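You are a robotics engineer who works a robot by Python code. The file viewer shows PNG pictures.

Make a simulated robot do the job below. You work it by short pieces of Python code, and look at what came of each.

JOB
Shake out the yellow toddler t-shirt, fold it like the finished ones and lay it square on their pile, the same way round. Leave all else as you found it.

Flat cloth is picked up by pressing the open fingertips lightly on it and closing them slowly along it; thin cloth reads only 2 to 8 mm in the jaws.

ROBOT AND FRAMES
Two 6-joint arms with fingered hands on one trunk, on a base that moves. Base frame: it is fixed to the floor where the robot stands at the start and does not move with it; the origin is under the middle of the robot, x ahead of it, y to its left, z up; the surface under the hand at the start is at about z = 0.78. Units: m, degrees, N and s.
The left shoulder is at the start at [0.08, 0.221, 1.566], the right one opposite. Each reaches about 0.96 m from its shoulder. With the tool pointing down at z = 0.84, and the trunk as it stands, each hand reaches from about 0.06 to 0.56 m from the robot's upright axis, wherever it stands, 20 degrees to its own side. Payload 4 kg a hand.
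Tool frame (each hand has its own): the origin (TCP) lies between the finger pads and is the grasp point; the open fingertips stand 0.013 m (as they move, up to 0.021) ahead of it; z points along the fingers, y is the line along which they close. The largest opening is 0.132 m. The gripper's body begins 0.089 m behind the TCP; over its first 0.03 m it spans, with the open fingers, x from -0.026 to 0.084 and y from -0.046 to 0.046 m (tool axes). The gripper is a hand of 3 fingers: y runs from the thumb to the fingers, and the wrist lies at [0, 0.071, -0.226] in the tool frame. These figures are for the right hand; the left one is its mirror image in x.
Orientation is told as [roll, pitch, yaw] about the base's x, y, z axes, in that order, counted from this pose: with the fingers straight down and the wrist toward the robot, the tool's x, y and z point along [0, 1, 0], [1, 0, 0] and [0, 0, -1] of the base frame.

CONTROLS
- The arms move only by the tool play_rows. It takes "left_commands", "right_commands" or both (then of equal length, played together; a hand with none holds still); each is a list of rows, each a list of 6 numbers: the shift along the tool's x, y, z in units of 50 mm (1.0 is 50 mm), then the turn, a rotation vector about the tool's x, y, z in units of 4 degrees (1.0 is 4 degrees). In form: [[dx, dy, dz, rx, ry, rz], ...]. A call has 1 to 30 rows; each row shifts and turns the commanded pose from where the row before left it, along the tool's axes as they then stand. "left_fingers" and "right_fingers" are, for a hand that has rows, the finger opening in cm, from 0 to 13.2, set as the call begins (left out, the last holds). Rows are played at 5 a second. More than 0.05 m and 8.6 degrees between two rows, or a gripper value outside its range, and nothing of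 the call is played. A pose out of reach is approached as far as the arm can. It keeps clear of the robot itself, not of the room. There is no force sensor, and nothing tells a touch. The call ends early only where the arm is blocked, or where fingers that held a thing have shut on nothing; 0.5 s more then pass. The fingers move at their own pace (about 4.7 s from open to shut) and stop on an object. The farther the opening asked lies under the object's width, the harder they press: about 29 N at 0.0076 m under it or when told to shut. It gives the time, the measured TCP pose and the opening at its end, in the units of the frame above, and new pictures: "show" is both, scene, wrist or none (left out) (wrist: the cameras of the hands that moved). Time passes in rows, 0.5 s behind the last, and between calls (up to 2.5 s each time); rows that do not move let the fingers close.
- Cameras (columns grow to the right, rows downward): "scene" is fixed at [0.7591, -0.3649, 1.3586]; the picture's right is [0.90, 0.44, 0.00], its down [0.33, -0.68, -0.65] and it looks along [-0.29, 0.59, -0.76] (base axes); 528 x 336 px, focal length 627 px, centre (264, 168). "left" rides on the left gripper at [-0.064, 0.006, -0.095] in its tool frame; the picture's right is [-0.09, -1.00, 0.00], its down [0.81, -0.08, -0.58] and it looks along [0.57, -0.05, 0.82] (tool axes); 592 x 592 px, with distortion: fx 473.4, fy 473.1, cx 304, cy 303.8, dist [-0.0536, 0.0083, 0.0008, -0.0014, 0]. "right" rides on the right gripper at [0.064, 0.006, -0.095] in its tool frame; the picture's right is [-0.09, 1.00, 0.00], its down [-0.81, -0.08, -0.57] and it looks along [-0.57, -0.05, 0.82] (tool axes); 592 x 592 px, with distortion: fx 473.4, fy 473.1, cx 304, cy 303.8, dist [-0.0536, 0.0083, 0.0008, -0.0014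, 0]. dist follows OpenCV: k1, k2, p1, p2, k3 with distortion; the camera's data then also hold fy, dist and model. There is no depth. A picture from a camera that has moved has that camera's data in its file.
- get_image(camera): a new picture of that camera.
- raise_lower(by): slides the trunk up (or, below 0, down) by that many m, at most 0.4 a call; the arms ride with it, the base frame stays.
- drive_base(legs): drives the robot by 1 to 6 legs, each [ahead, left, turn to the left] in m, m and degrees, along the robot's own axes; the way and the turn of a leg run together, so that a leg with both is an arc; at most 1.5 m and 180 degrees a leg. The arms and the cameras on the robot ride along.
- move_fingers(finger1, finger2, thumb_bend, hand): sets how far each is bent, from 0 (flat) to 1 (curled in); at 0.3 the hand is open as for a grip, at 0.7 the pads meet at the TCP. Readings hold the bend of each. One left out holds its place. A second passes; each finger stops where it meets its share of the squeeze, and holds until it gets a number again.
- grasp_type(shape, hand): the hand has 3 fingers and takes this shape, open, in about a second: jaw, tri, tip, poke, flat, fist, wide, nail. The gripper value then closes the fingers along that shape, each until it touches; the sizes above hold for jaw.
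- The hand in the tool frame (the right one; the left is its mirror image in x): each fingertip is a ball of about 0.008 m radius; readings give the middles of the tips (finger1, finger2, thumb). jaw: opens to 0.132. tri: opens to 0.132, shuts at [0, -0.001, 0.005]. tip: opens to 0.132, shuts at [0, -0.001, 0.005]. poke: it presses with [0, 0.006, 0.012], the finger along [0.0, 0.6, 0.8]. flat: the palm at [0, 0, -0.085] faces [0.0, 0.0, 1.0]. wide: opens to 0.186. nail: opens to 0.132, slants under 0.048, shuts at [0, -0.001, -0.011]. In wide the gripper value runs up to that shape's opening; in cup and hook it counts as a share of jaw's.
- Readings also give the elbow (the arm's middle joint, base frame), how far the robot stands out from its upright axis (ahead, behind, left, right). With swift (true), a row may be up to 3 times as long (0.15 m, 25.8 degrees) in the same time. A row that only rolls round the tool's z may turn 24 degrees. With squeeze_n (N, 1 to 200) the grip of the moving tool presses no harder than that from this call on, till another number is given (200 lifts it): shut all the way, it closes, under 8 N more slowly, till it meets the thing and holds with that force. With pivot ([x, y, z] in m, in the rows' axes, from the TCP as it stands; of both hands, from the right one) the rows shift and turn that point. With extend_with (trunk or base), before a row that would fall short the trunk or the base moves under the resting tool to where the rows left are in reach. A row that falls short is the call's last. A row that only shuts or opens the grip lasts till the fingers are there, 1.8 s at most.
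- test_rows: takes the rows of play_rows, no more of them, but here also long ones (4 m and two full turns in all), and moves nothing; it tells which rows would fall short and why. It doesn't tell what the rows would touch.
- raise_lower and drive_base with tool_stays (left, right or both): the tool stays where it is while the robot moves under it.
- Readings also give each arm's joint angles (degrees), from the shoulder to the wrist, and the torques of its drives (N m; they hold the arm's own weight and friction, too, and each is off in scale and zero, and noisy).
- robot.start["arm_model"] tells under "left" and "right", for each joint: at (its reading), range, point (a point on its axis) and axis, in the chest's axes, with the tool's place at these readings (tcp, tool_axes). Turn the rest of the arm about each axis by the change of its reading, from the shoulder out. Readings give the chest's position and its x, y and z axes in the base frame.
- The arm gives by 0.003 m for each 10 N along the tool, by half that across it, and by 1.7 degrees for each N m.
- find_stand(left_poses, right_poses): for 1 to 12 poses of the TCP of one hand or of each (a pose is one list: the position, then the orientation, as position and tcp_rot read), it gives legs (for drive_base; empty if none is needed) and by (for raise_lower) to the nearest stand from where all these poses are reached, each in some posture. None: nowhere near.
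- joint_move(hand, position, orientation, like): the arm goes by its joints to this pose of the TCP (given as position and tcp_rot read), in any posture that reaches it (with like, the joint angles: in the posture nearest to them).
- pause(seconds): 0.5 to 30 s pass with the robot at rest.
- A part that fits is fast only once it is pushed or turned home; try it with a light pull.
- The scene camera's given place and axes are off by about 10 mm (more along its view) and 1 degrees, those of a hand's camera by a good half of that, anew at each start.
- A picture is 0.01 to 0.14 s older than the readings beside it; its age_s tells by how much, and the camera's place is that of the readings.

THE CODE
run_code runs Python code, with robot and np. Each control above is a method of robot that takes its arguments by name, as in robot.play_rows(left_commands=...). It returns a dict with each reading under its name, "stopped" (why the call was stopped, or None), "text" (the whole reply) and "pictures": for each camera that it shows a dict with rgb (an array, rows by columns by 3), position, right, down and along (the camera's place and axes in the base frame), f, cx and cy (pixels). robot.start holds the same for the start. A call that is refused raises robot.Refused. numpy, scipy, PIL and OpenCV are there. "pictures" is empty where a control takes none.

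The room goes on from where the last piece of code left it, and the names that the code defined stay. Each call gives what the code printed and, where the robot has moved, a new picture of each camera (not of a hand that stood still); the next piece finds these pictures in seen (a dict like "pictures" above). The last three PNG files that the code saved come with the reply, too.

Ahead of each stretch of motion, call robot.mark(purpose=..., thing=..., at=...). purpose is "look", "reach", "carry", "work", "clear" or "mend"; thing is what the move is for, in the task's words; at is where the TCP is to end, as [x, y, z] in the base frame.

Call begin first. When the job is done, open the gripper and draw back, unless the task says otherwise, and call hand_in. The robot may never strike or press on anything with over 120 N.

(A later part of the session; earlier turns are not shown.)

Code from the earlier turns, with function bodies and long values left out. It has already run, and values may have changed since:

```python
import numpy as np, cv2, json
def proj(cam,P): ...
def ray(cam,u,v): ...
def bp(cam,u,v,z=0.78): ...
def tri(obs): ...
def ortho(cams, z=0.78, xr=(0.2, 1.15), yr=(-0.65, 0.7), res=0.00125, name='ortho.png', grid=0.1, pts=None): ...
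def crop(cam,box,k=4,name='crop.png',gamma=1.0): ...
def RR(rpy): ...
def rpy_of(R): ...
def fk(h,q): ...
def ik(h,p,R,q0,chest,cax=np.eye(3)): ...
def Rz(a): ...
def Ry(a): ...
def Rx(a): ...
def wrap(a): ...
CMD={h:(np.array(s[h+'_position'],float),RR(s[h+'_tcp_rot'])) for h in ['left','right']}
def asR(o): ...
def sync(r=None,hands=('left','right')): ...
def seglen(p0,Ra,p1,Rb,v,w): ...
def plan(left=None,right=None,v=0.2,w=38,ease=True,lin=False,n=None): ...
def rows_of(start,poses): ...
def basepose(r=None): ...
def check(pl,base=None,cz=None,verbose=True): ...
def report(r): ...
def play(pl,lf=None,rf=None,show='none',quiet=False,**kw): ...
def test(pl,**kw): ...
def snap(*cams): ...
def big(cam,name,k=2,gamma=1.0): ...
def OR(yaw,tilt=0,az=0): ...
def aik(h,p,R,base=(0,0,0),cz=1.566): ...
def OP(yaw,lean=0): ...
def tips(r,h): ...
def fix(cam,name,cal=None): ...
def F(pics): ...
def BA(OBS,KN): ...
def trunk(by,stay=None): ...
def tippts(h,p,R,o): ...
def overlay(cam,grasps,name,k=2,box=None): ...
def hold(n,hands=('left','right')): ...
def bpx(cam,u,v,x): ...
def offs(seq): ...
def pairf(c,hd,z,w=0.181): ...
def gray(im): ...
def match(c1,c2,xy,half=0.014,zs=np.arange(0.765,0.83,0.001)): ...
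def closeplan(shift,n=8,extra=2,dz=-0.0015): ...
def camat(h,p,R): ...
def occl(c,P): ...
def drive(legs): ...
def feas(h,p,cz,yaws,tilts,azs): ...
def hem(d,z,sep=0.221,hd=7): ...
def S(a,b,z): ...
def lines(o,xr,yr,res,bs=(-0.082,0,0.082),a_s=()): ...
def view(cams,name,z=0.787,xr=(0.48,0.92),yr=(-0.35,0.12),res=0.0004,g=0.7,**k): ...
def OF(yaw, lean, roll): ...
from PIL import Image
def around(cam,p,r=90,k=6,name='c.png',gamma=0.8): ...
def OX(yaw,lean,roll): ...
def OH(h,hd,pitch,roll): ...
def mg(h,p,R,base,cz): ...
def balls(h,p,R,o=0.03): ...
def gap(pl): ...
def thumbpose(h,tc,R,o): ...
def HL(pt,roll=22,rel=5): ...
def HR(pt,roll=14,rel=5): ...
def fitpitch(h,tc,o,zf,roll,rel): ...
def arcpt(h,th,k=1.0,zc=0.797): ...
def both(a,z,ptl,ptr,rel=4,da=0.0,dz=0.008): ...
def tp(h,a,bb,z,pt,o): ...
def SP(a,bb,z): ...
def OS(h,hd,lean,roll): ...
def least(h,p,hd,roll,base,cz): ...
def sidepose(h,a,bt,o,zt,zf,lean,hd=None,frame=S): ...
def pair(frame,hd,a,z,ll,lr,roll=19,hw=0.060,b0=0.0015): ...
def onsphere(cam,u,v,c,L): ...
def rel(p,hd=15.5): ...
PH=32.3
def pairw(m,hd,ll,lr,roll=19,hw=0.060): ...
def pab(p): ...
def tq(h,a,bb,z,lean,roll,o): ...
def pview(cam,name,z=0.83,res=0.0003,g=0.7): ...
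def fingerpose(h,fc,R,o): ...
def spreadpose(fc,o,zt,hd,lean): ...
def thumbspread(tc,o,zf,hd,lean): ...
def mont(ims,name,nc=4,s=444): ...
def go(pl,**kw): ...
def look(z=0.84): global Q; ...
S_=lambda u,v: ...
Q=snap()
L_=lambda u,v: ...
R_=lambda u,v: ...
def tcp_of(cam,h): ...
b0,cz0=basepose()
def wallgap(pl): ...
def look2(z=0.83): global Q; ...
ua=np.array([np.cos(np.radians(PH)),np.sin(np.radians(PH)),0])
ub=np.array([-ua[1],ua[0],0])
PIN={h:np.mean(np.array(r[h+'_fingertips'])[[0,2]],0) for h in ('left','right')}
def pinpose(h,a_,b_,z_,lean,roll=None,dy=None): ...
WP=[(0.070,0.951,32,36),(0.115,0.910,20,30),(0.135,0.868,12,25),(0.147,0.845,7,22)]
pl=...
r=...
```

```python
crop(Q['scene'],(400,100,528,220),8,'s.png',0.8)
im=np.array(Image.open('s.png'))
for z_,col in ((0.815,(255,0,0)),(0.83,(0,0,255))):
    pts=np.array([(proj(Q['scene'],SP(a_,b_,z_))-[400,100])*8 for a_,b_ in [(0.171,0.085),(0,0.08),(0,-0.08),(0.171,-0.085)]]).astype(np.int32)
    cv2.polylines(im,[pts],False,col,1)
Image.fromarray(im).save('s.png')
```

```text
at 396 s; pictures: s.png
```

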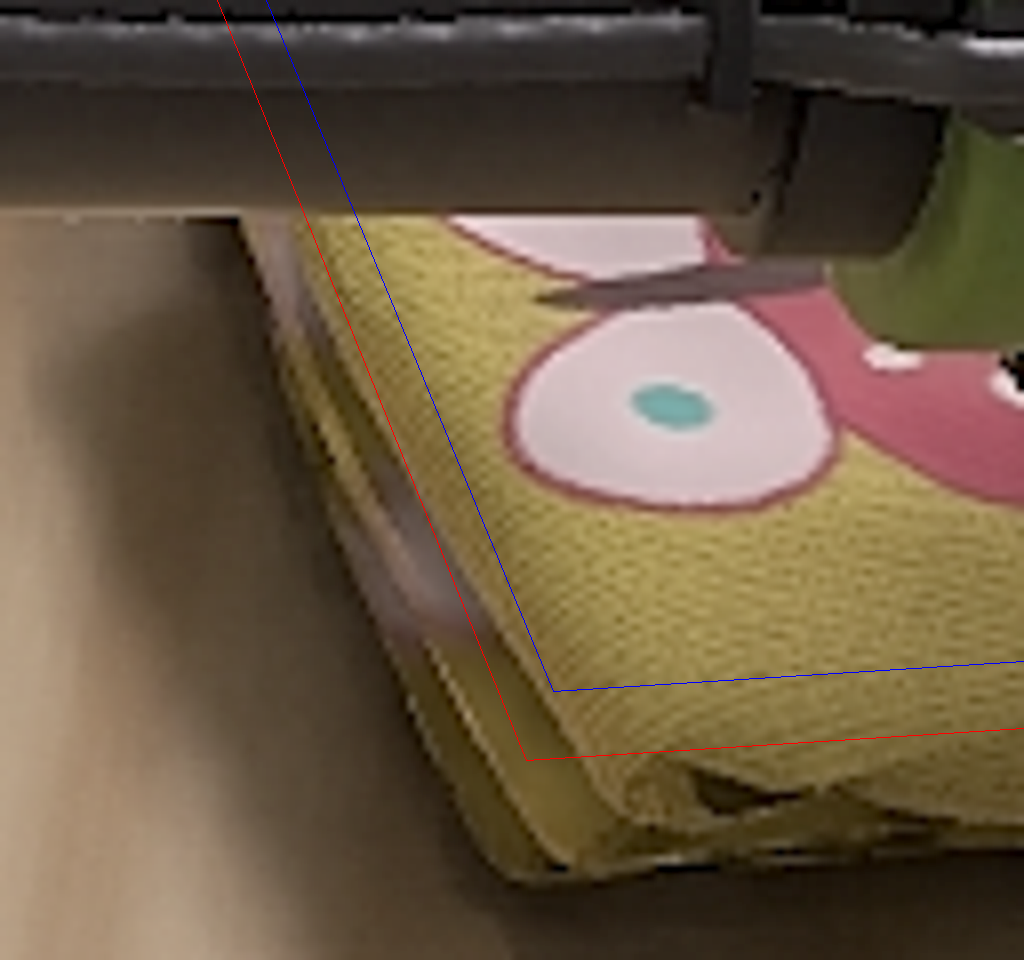

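```python
pl=plan(left=[pinpose('left',0.153,0.067,0.842,7,11)],right=[pinpose('right',0.152,-0.069,0.843,22,11)],n=2)
robot.mark(purpose='work',thing='yellow toddler t-shirt',at=[float(v_) for v_ in pl['left'][-1][0]])
r=go(pl)
pl=plan(left=[(CMD['left'][0]+0.006*ub+[0,0,0.002],CMD['left'][1])],right=[(CMD['right'][0]-0.006*ub+[0,0,0.002],CMD['right'][1])],n=6,ease=False)
robot.mark(purpose='clear',thing='yellow toddler t-shirt',at=[float(v_) for v_ in pl['left'][-1][0]])
r=go(pl,lf=4.4,rf=4.4)
look2(0.835)
```

```text
left 2 rows; min margin 27.6 at 0 [ 14.  22.   0.  92.  45. -87. 115.] end [ 15.  22.   0.  92.  45. -87. 115.]
right 2 rows; min margin 40.4 at 0 [-21.  48.   0.  45.  52. -75.  78.] end [-21.  49.   0.  43.  53. -74.  77.]
margin 27.6 gap 0.023
t 396.9 stopped None base [0.1586, 0.0584, -0.2] cz 1.2825
  left [0.8122, 0.3248, 0.8442] [-7.0, 10.9, 122.5] open 0.0041 err mm [-0.3  0.4  0.3] q [14.4, 21.7, 0.0, 92.4, 45.1, -87.1, 115.1]
  right [0.8867, 0.2025, 0.8422] [21.9, 10.8, -69.3] open 0.0052 err mm [-1.5  2.2 -1.3] q [-21.1, 48.1, 0.0, 44.4, 52.3, -74.5, 77.5]
left [0.72, 0.59, 0.66] [((0.159, 0.0754), 0.8407), ((0.1345, 0.0975), 0.8321), ((0.1469, 0.0597), 0.8438)]
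right [0.72, 0.55, 0.67] [((0.156, -0.0759), 0.8412), ((0.1287, -0.0982), 0.8277), ((0.1478, -0.0566), 0.8421)]
left 6 rows; min margin 27.1 at 5 [ 15.  22.   0.  92.  46. -88. 115.] end [ 15.  22.   0.  92.  46. -88. 115.]
right 6 rows; min margin 40.4 at 5 [-20.  49.   0.  42.  53. -74.  77.] end [-20.  49.   0.  42.  53. -74.  77.]
margin 27.1 gap 0.026
t 399.1 stopped None base [0.1586, 0.0584, -0.2] cz 1.2825
  left [0.8098, 0.3297, 0.8462] [-7.1, 10.9, 122.5] open 0.0447 err mm [0.5 0.3 0.3] q [15.0, 21.6, 0.0, 92.8, 45.3, -87.8, 115.0]
  right [0.8902, 0.1971, 0.8444] [22.0, 10.8, -69.2] open 0.0441 err mm [-1.2  1.9 -1.1] q [-20.6, 48.4, 0.0, 44.2, 52.4, -75.0, 77.2]
left [0.56, 0.57, 0.56] [((0.159, 0.1074), 0.8368), ((0.1349, 0.1073), 0.8348), ((0.1474, 0.0468), 0.8485)]
right [0.56, 0.57, 0.57] [((0.1511, -0.1086), 0.839), ((0.1284, -0.1017), 0.8298), ((0.1509, -0.0456), 0.8469)]
at 399 s; pictures: scene, right, left, m.png, cmp.png
```

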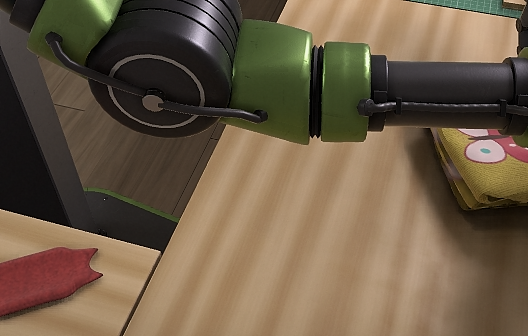

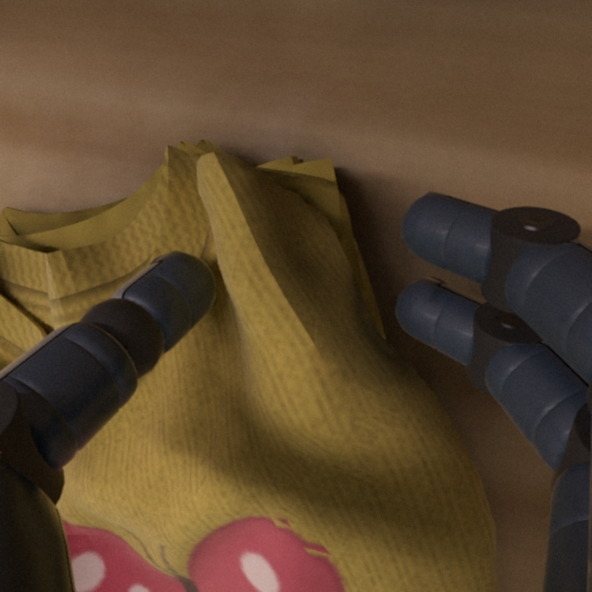

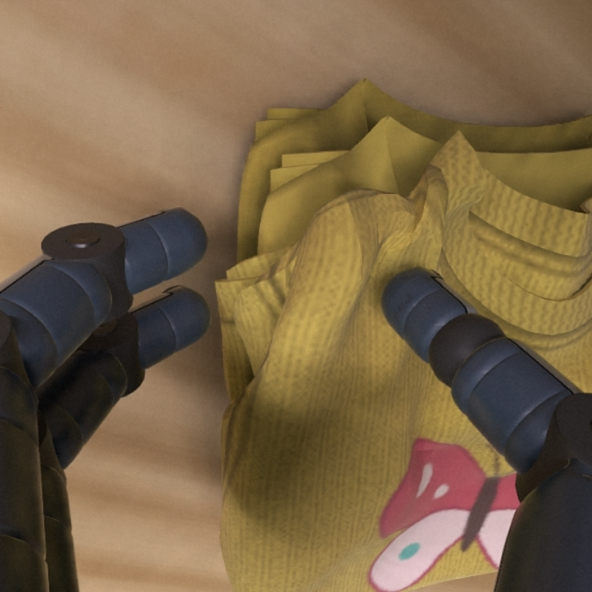

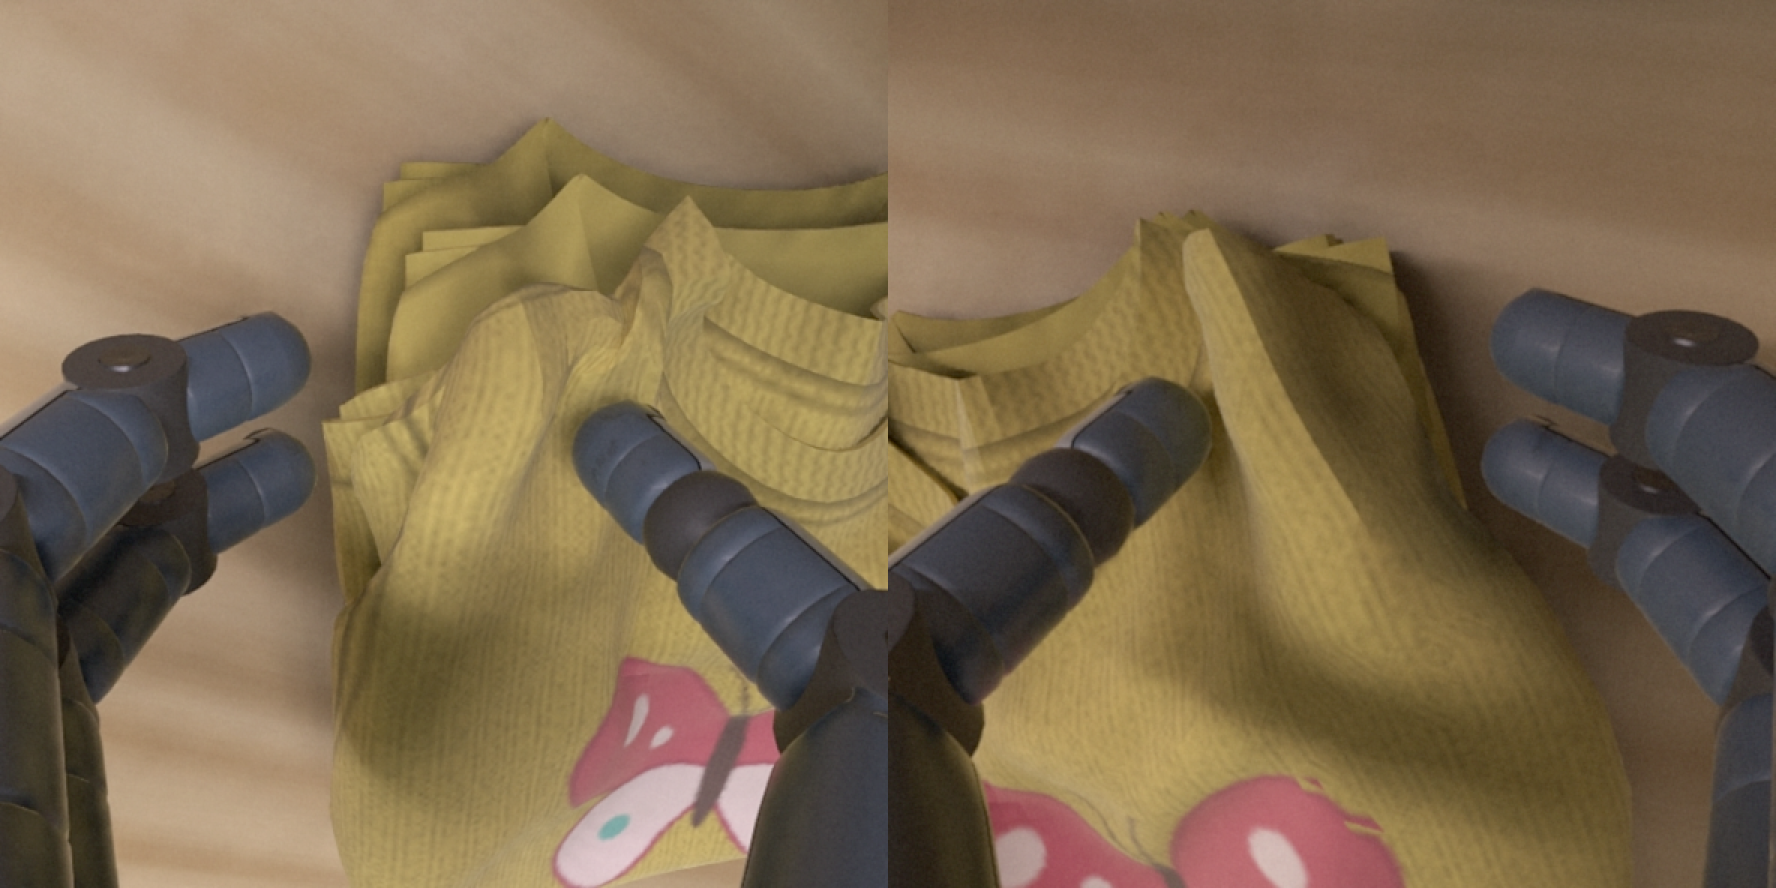

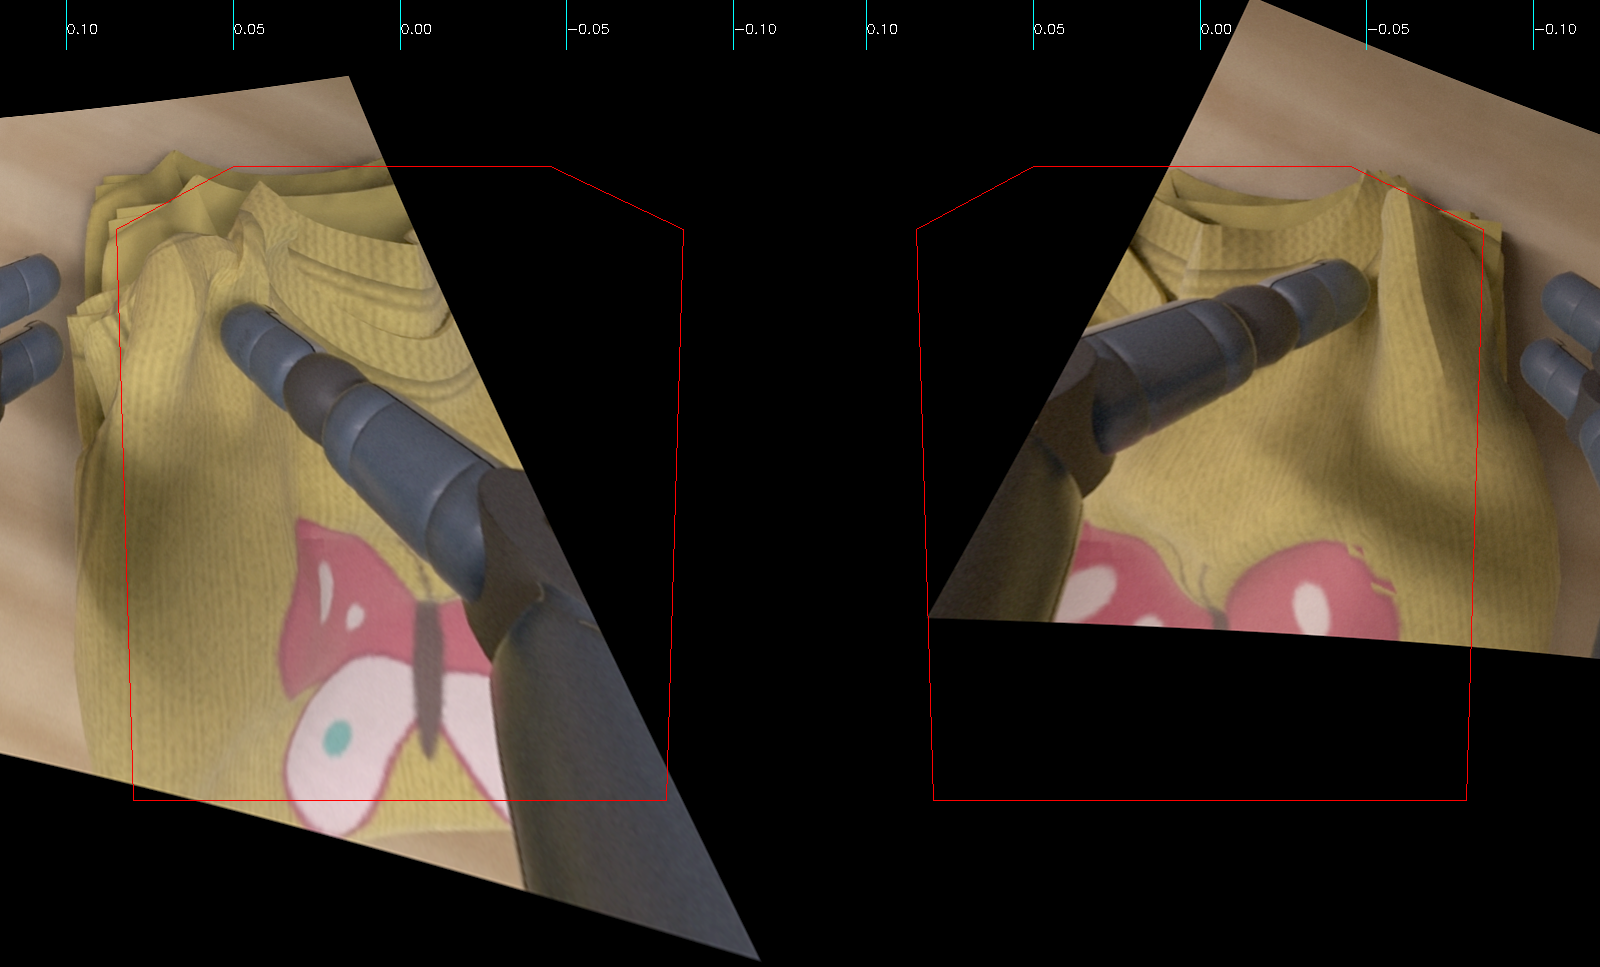

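```python
pe=SP(0.11,0.03,0.96)
pl=plan(left=[(CMD['left'][0]+[0,0,0.04],CMD['left'][1]),(pe,OS('left',PH,25,0))],right=[(CMD['right'][0]+[0,0,0.04],CMD['right'][1]),(SP(0.06,-0.20,0.95),OS('right',PH,28,26))],v=[0.06,0.15],w=30)
robot.mark(purpose='clear',thing='yellow toddler t-shirt',at=[float(v_) for v_ in pe])
n1=4
r=go({h:pl[h][:n1] for h in pl}) if False else None
r=go(pl)
look(0.835)
```

```text
left 10 rows; min margin 21.7 at 9 [  0.  23.   0. 113.  22. -93. 123.] end [  0.  23.   0. 113.  22. -93. 123.]
right 10 rows; min margin 13.4 at 9 [  -3.   47.    0.   58.   73. -102.   75.] end [  -3.   47.    0.   58.   73. -102.   75.]
margin 13.4 gap 0.036
t 401.7 stopped None base [0.1586, 0.0584, -0.2] cz 1.2825
  left [0.8054, 0.2684, 0.96] [-25.1, -0.1, 122.5] open 0.0447 err mm [ 0.4 -0.5  0. ] q [-0.3, 22.2, 0.0, 113.2, 21.2, -93.2, 123.1]
  right [0.8853, 0.0494, 0.9494] [27.7, 25.9, -57.5] open 0.0441 err mm [-0.4  1.6 -0.6] q [-2.6, 46.0, 0.0, 58.9, 73.0, -102.0, 75.3]
left [0.56, 0.57, 0.56] [((0.1231, 0.0592), 0.9603), ((0.1008, 0.0595), 0.951), ((0.111, -0.0012), 0.9567)]
right [0.56, 0.57, 0.57] [((0.0743, -0.2268), 0.9376), ((0.0518, -0.2213), 0.9272), ((0.0618, -0.1688), 0.9601)]
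at 402 s; pictures: scene, right, left, pl.png, l.png, r.png
```

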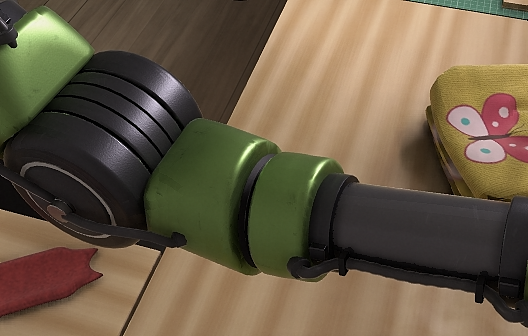

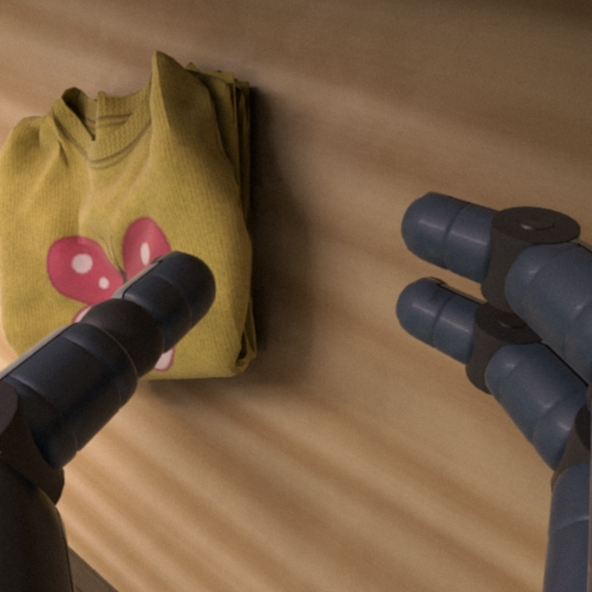

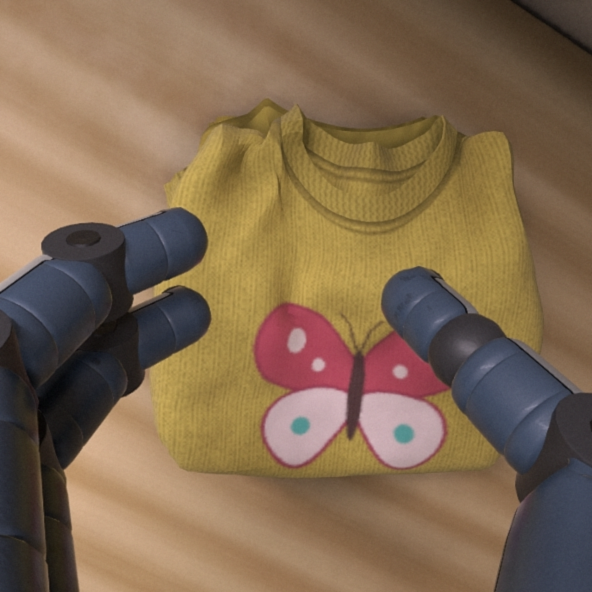

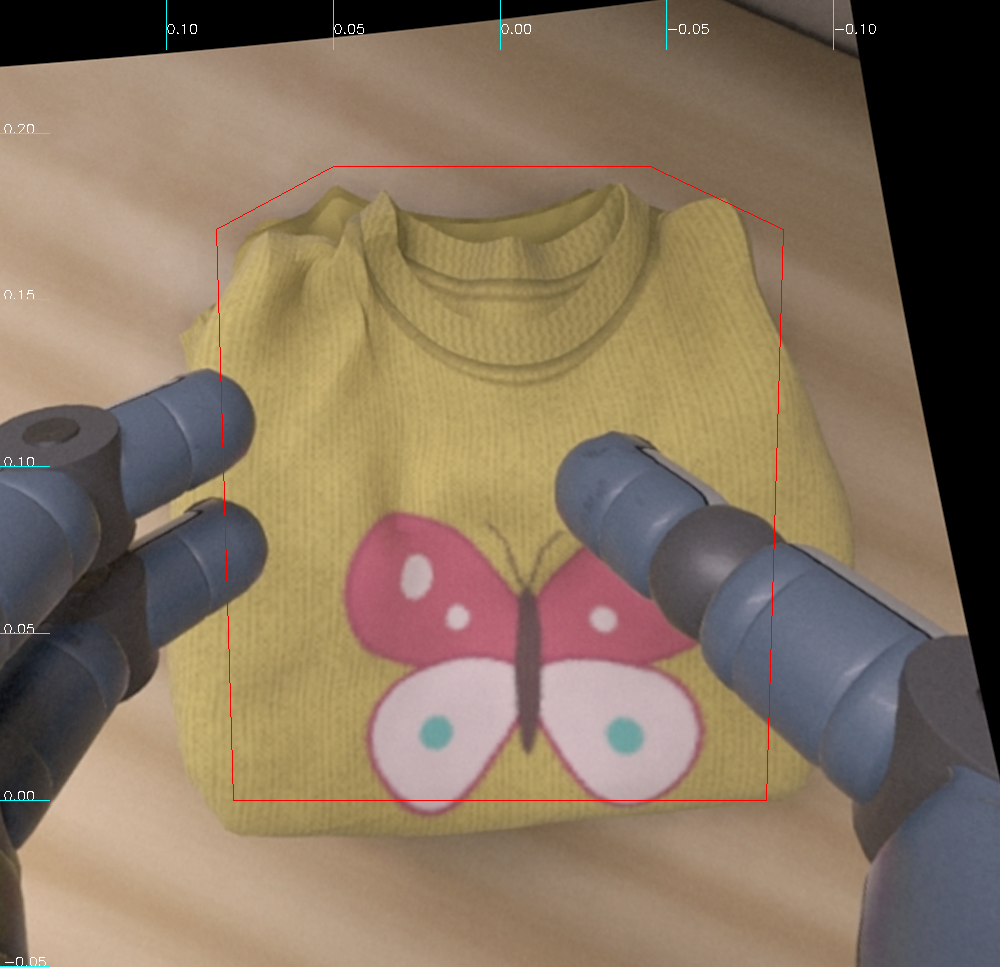

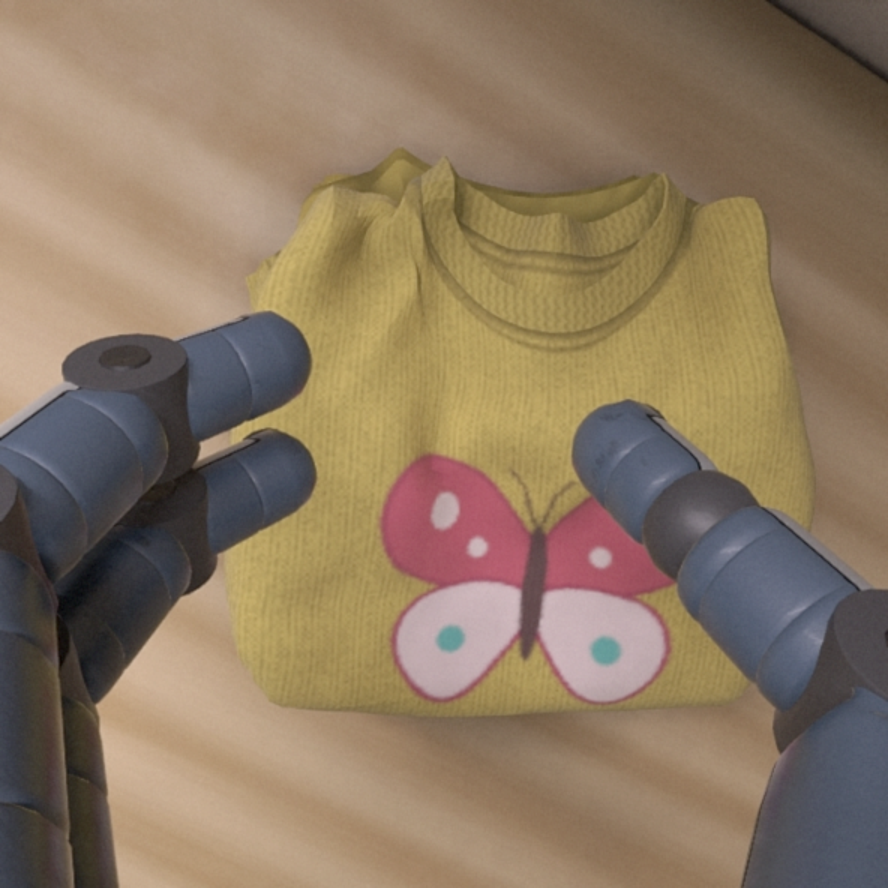

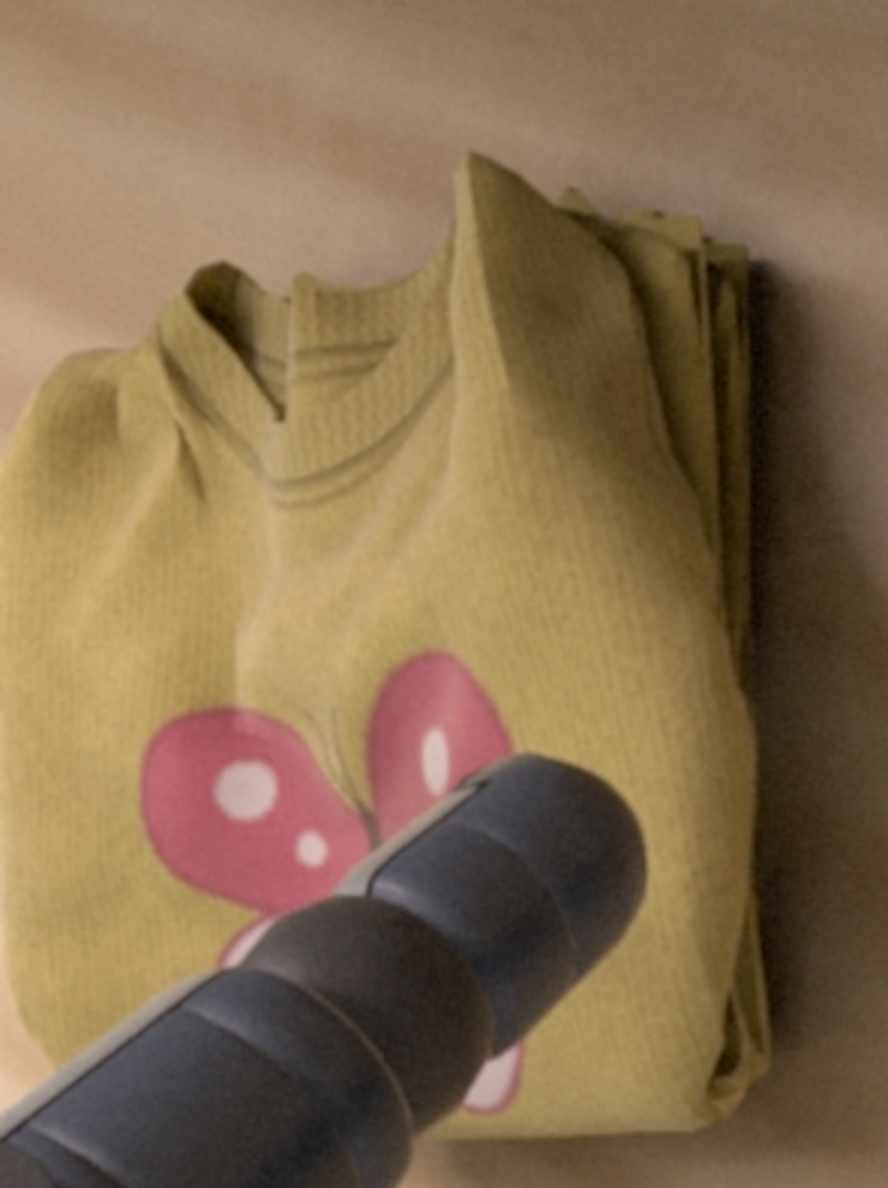

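```python
Q=snap()
for n,cam,(u,v) in (('R edge, left cam','left',(815/1.5,490/1.5)),('R edge, right cam','right',(757/3,760/3)),('L edge, left cam','left',(226/1.5,575/1.5)),('L edge, right cam','right',(0/3,700/3)),('L edge, scene','scene',(480,66)),('R edge scene','scene',(510,198))):
    print(n,[(z,tuple(map(float,pab(bp(Q[cam],u,v,z))))) for z in (0.815,0.825,0.835,0.845,0.855)])
for n,ob in {'L big':[L_(444,510),R_(246,790)],'L small':[L_(477,547),R_(311,849)],'L ant':[L_(511,469),R_(302,706)],'V':[L_(555,350),R_(300,505)],'R sh':[L_(750,199),R_(471,153)],'L sh':[L_(330,191),R_(75,352)],'L wingtop':[L_(430,454),R_(205,708)],'Rlow tip':[L_(606,702),R_(488,1112)]}.items():
    P,e=tri(ob); print(n,pab(P),round(P[2],4),e)
o=0.055
for h,sg in (('left',1),('right',-1)):
    for dy in (0,-10):
        print(h,dy,[[round(mg(h,*fingerpose(h,SP(0.065,sg*bb,0.829),OS(h,PH+dy,le,ro),oo),b0,cz0),1) for bb,ro,oo in ((0.118,15,0.055),(0.08,28,0.02))] for le in (0,5,10,15,20)])
```

```text
R edge, left cam [(0.815, (0.0808, -0.1173)), (0.825, (0.0827, -0.1114)), (0.835, (0.0845, -0.1054)), (0.845, (0.0863, -0.0995)), (0.855, (0.0881, -0.0936))]
R edge, right cam [(0.815, (0.069, -0.092)), (0.825, (0.0692, -0.0989)), (0.835, (0.0693, -0.1058)), (0.845, (0.0695, -0.1128)), (0.855, (0.0697, -0.1197))]
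L edge, left cam [(0.815, (0.0304, 0.1044)), (0.825, (0.0341, 0.1017)), (0.835, (0.0379, 0.099)), (0.845, (0.0417, 0.0963)), (0.855, (0.0455, 0.0937))]
L edge, right cam [(0.815, (0.1032, 0.1717)), (0.825, (0.1019, 0.1535)), (0.835, (0.1006, 0.1354)), (0.845, (0.0993, 0.1172)), (0.855, (0.098, 0.099))]
L edge, scene [(0.815, (0.0879, 0.1298)), (0.825, (0.0813, 0.1185)), (0.835, (0.0748, 0.1073)), (0.845, (0.0683, 0.0961)), (0.855, (0.0617, 0.0848))]
R edge scene [(0.815, (0.047, -0.0893)), (0.825, (0.0412, -0.0965)), (0.835, (0.0354, -0.1037)), (0.845, (0.0296, -0.1109)), (0.855, (0.0238, -0.1181))]
L big [0.0706 0.0256] 0.8447 [array([ 0.5, -1.8]), array([-0.2,  1.4])]
L small [0.0567 0.0131] 0.8393 [array([ 0.2, -1.1]), array([-0.2,  0.8])]
L ant [0.0867 0.0046] 0.8439 [array([ 0.9, -3.3]), array([-0.3,  2.6])]
V [ 0.1269 -0.0054] 0.846 [array([ 1.3, -4. ]), array([0. , 3.3])]
R sh [ 0.1806 -0.0627] 0.8459 [array([ 3. , -6.2]), array([0.9, 6. ])]
L sh [0.1713 0.0685] 0.8434 [array([ 2.3, -8.7]), array([0.7, 6.1])]
L wingtop [0.0894 0.0318] 0.8477 [array([ 0.5, -1.8]), array([-0.2,  1.3])]
Rlow tip [ 0.0027 -0.0376] 0.844 [array([-0.3,  2. ]), array([ 0.5, -1.6])]
left 0 [[22.4, 29.1], [25.8, 32.9], [29.5, 37.0], [33.7, 36.9], [31.7, 34.7]]
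left -10 [[15.4, 20.7], [18.6, 24.1], [22.1, 27.8], [26.1, 31.9], [30.4, 36.3]]
right 0 [[-1.7, -3.5], [17.8, -1.8], [17.9, 18.6], [19.3, 19.8], [21.5, 22.1]]
right -10 [[23.1, -1.1], [22.8, 23.0], [24.3, 24.9], [26.4, 27.5], [29.1, 30.6]]
at 402 s; pictures: none, as the robot has not moved
```

```python
def tuckpose(h,a_,bf,zf,o,zt):
    ro=np.degrees(np.arcsin((zt-zf)/(o+0.017)))
    Rm=OS(h,PH,2,ro) if h=='left' else OS(h,PH-10,7,ro)
    return fingerpose(h,SP(a_,bf,zf),Rm,o)
o=0.055
TL=tuckpose('left',0.060,0.114,0.829,o,0.847); TR=tuckpose('right',0.060,-0.119,0.8305,o,0.849)
for h,T_ in (('left',TL),('right',TR)): print(h,[(tuple(map(float,pab(t))),round(float(t[2]),4)) for t in tippts(h,*T_,o)])
pl=plan(left=[(TL[0]+[0,0,0.04],TL[1]),TL],right=[(TR[0]+[0,0,0.04],TR[1]),TR],v=[0.12,0.05],w=28)
print(check(pl),gap(pl))
if check(pl,verbose=False)>2 and gap(pl).min()>0.008:
    robot.mark(purpose='reach',thing='yellow toddler t-shirt',at=[float(v_) for v_ in TL[0]])
    r=go(pl,lf=5.5,rf=5.5)
    look2(0.835)
```

```text
left [((0.048, 0.1139), 0.8286), ((0.072, 0.1141), 0.8294), ((0.06, 0.0454), 0.8472)]
right [((0.0717, -0.1214), 0.8319), ((0.0483, -0.1166), 0.8291), ((0.0718, -0.0515), 0.8492)]
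left 11 rows; min margin 19.8 at 4 [ 12.  15.   0. 113.  45. -95. 126.] end [ 14.  12.   0. 105.  50. -91. 121.]
right 11 rows; min margin 14.1 at 0 [  -4.   46.    0.   59.   72. -101.   77.] end [-17.  46.   0.  50.  55. -93.  87.]
14.131574154863713 [0.113 0.093 0.076 0.064 0.056 0.054 0.054 0.054 0.054 0.054 0.054]
left 11 rows; min margin 19.8 at 4 [ 12.  15.   0. 113.  45. -95. 126.] end [ 14.  12.   0. 105.  50. -91. 121.]
right 11 rows; min margin 14.1 at 0 [  -4.   46.    0.   59.   72. -101.   77.] end [-17.  46.   0.  50.  55. -93.  87.]
margin 14.1 gap 0.054
t 404.4 stopped None base [0.1586, 0.0584, -0.2] cz 1.2825
  left [0.7355, 0.2852, 0.8433] [-1.9, 14.3, 122.5] open 0.0545 err mm [0.1 0.1 0.6] q [14.3, 11.5, 0.0, 105.9, 49.7, -90.9, 121.1]
  right [0.8279, 0.1476, 0.8437] [6.7, 14.9, -67.5] open 0.0539 err mm [-1.4  1.  -0.7] q [-16.8, 45.3, 0.0, 50.8, 55.4, -93.0, 87.3]
left [0.54, 0.54, 0.53] [((0.0719, 0.1128), 0.8304), ((0.0475, 0.1137), 0.8296), ((0.0607, 0.0446), 0.8479)]
right [0.54, 0.54, 0.54] [((0.0712, -0.1187), 0.8314), ((0.0478, -0.1148), 0.8292), ((0.0709, -0.05), 0.8487)]
at 404 s; pictures: scene, right, left, m.png, cmp.png
```

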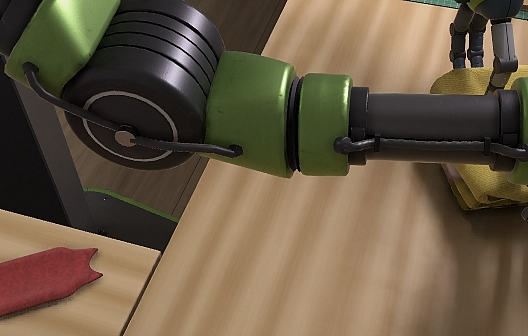

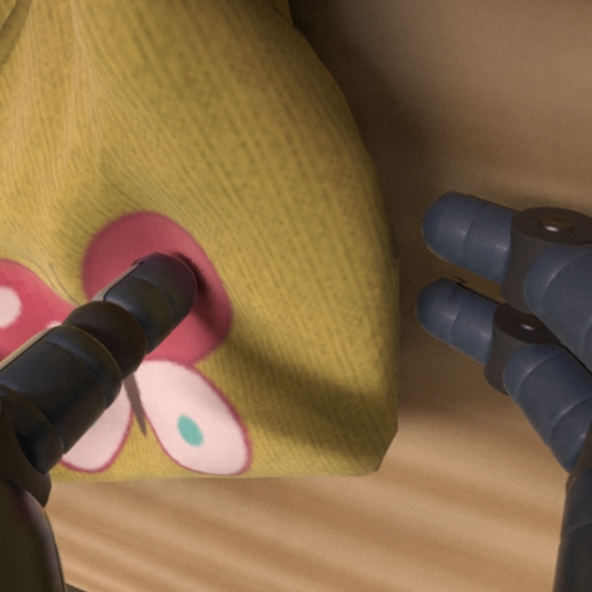

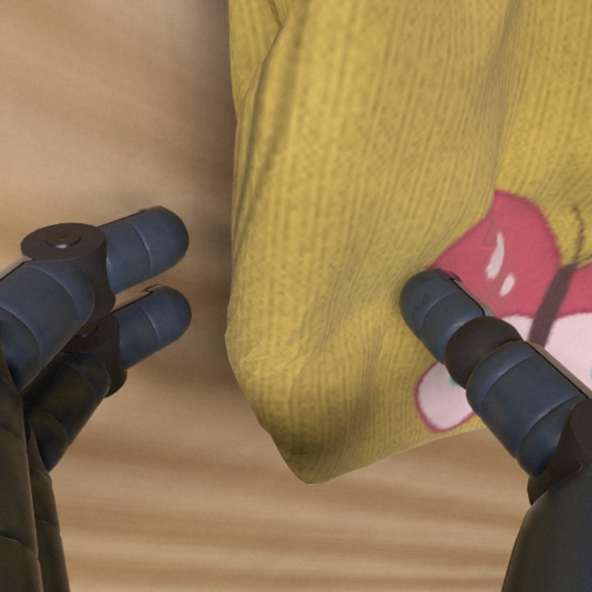

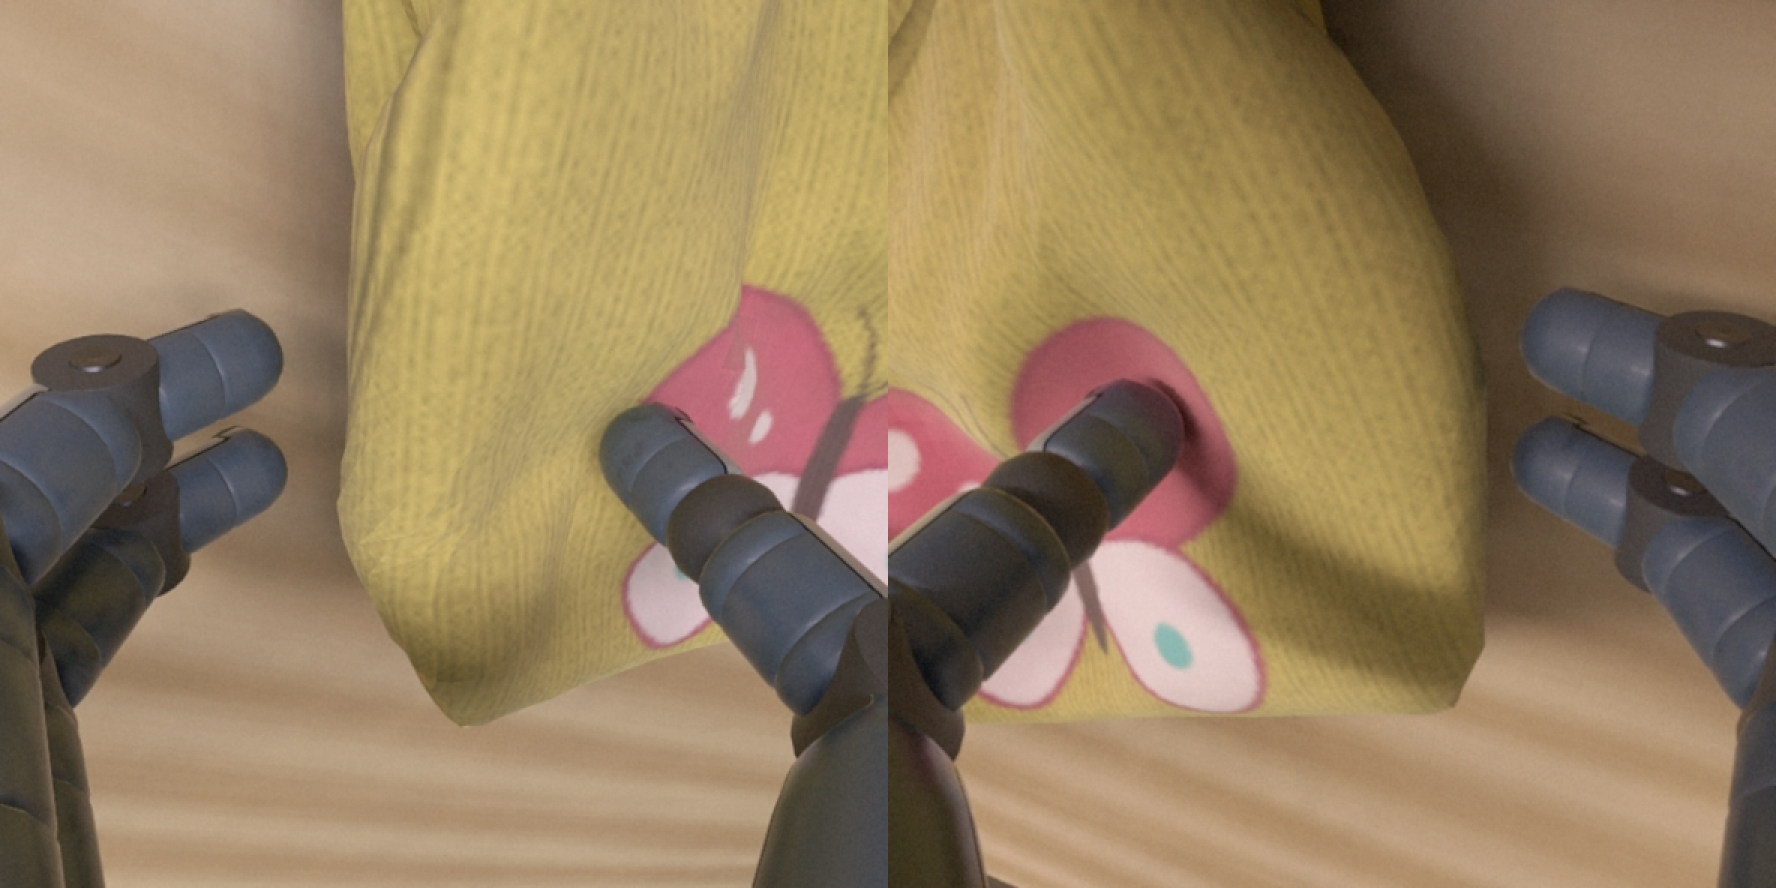

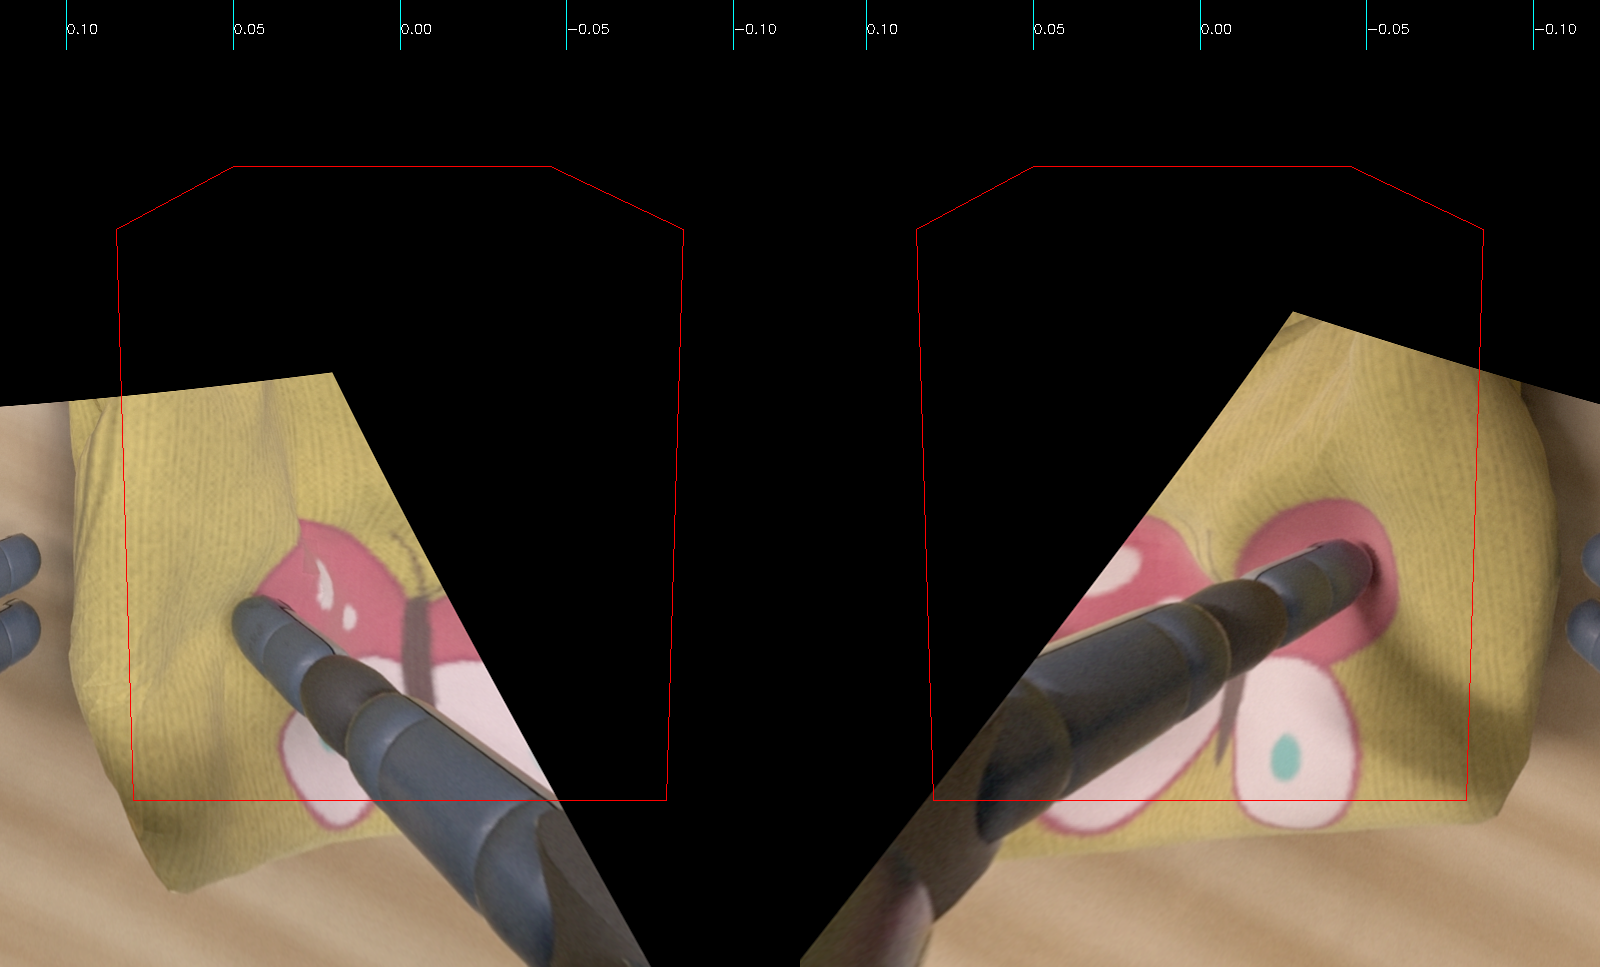

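```python
N_=7; pl={'left':[],'right':[]}
for i in range(1,N_+1):
    s_=min(1,i/6)
    pl['left'].append(tuckpose('left',0.061,0.114-0.036*s_,0.829,0.055-0.033*s_,0.847))
    pl['right'].append(tuckpose('right',0.061+0.003*s_,-0.119+0.039*s_,0.8305,0.055-0.035*s_,0.849))
for h,oo in (('left',0.022),('right',0.020)): print(h,[(tuple(map(float,pab(t))),round(float(t[2]),4)) for t in tippts(h,*pl[h][-1],oo)])
print(check(pl),gap(pl))
if check(pl,verbose=False)>2 and gap(pl).min()>0.008:
    robot.mark(purpose='work',thing='yellow toddler t-shirt',at=[float(v_) for v_ in pl['left'][-1][0]])
    r=go(pl,lf=2.2,rf=2.0)
    look2(0.835)
```

```text
left [((0.049, 0.0778), 0.8286), ((0.073, 0.0782), 0.8294), ((0.061, 0.0445), 0.847)]
right [((0.0756, -0.0828), 0.8318), ((0.0524, -0.0772), 0.8292), ((0.0693, -0.0495), 0.8489)]
left 7 rows; min margin 24.7 at 0 [ 15.  12.   0. 105.  51. -90. 121.] end [ 18.   9.   0. 103.  63. -84. 115.]
right 7 rows; min margin 22.7 at 0 [-17.  46.   0.  49.  57. -92.  86.] end [-14.  47.   0.  41.  70. -92.  81.]
22.715369713528574 [0.049 0.045 0.042 0.039 0.038 0.039 0.039]
left 7 rows; min margin 24.7 at 0 [ 15.  12.   0. 105.  51. -90. 121.] end [ 18.   9.   0. 103.  63. -84. 115.]
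right 7 rows; min margin 22.7 at 0 [-17.  46.   0.  49.  57. -92.  86.] end [-14.  47.   0.  41.  70. -92.  81.]
margin 22.7 gap 0.038
t 406.5 stopped None base [0.1586, 0.0584, -0.2] cz 1.2825
  left [0.7457, 0.2713, 0.8424] [-1.9, 27.3, 122.5] open 0.0136 err mm [0.1 0.4 0.2] q [17.4, 9.0, 0.0, 103.1, 62.6, -84.1, 114.9]
  right [0.8178, 0.164, 0.844] [6.9, 30.0, -67.4] open 0.0116 err mm [-1.6  0.7  0.2] q [-14.2, 46.1, 0.0, 42.6, 70.3, -92.3, 81.3]
left [0.67, 0.67, 0.66] [((0.0739, 0.0739), 0.8326), ((0.049, 0.0728), 0.8324), ((0.0612, 0.0505), 0.8465)]
right [0.67, 0.68, 0.67] [((0.076, -0.077), 0.8343), ((0.052, -0.0708), 0.8327), ((0.0675, -0.0528), 0.8466)]
at 406 s; pictures: scene, right, left, m.png, cmp.png
```

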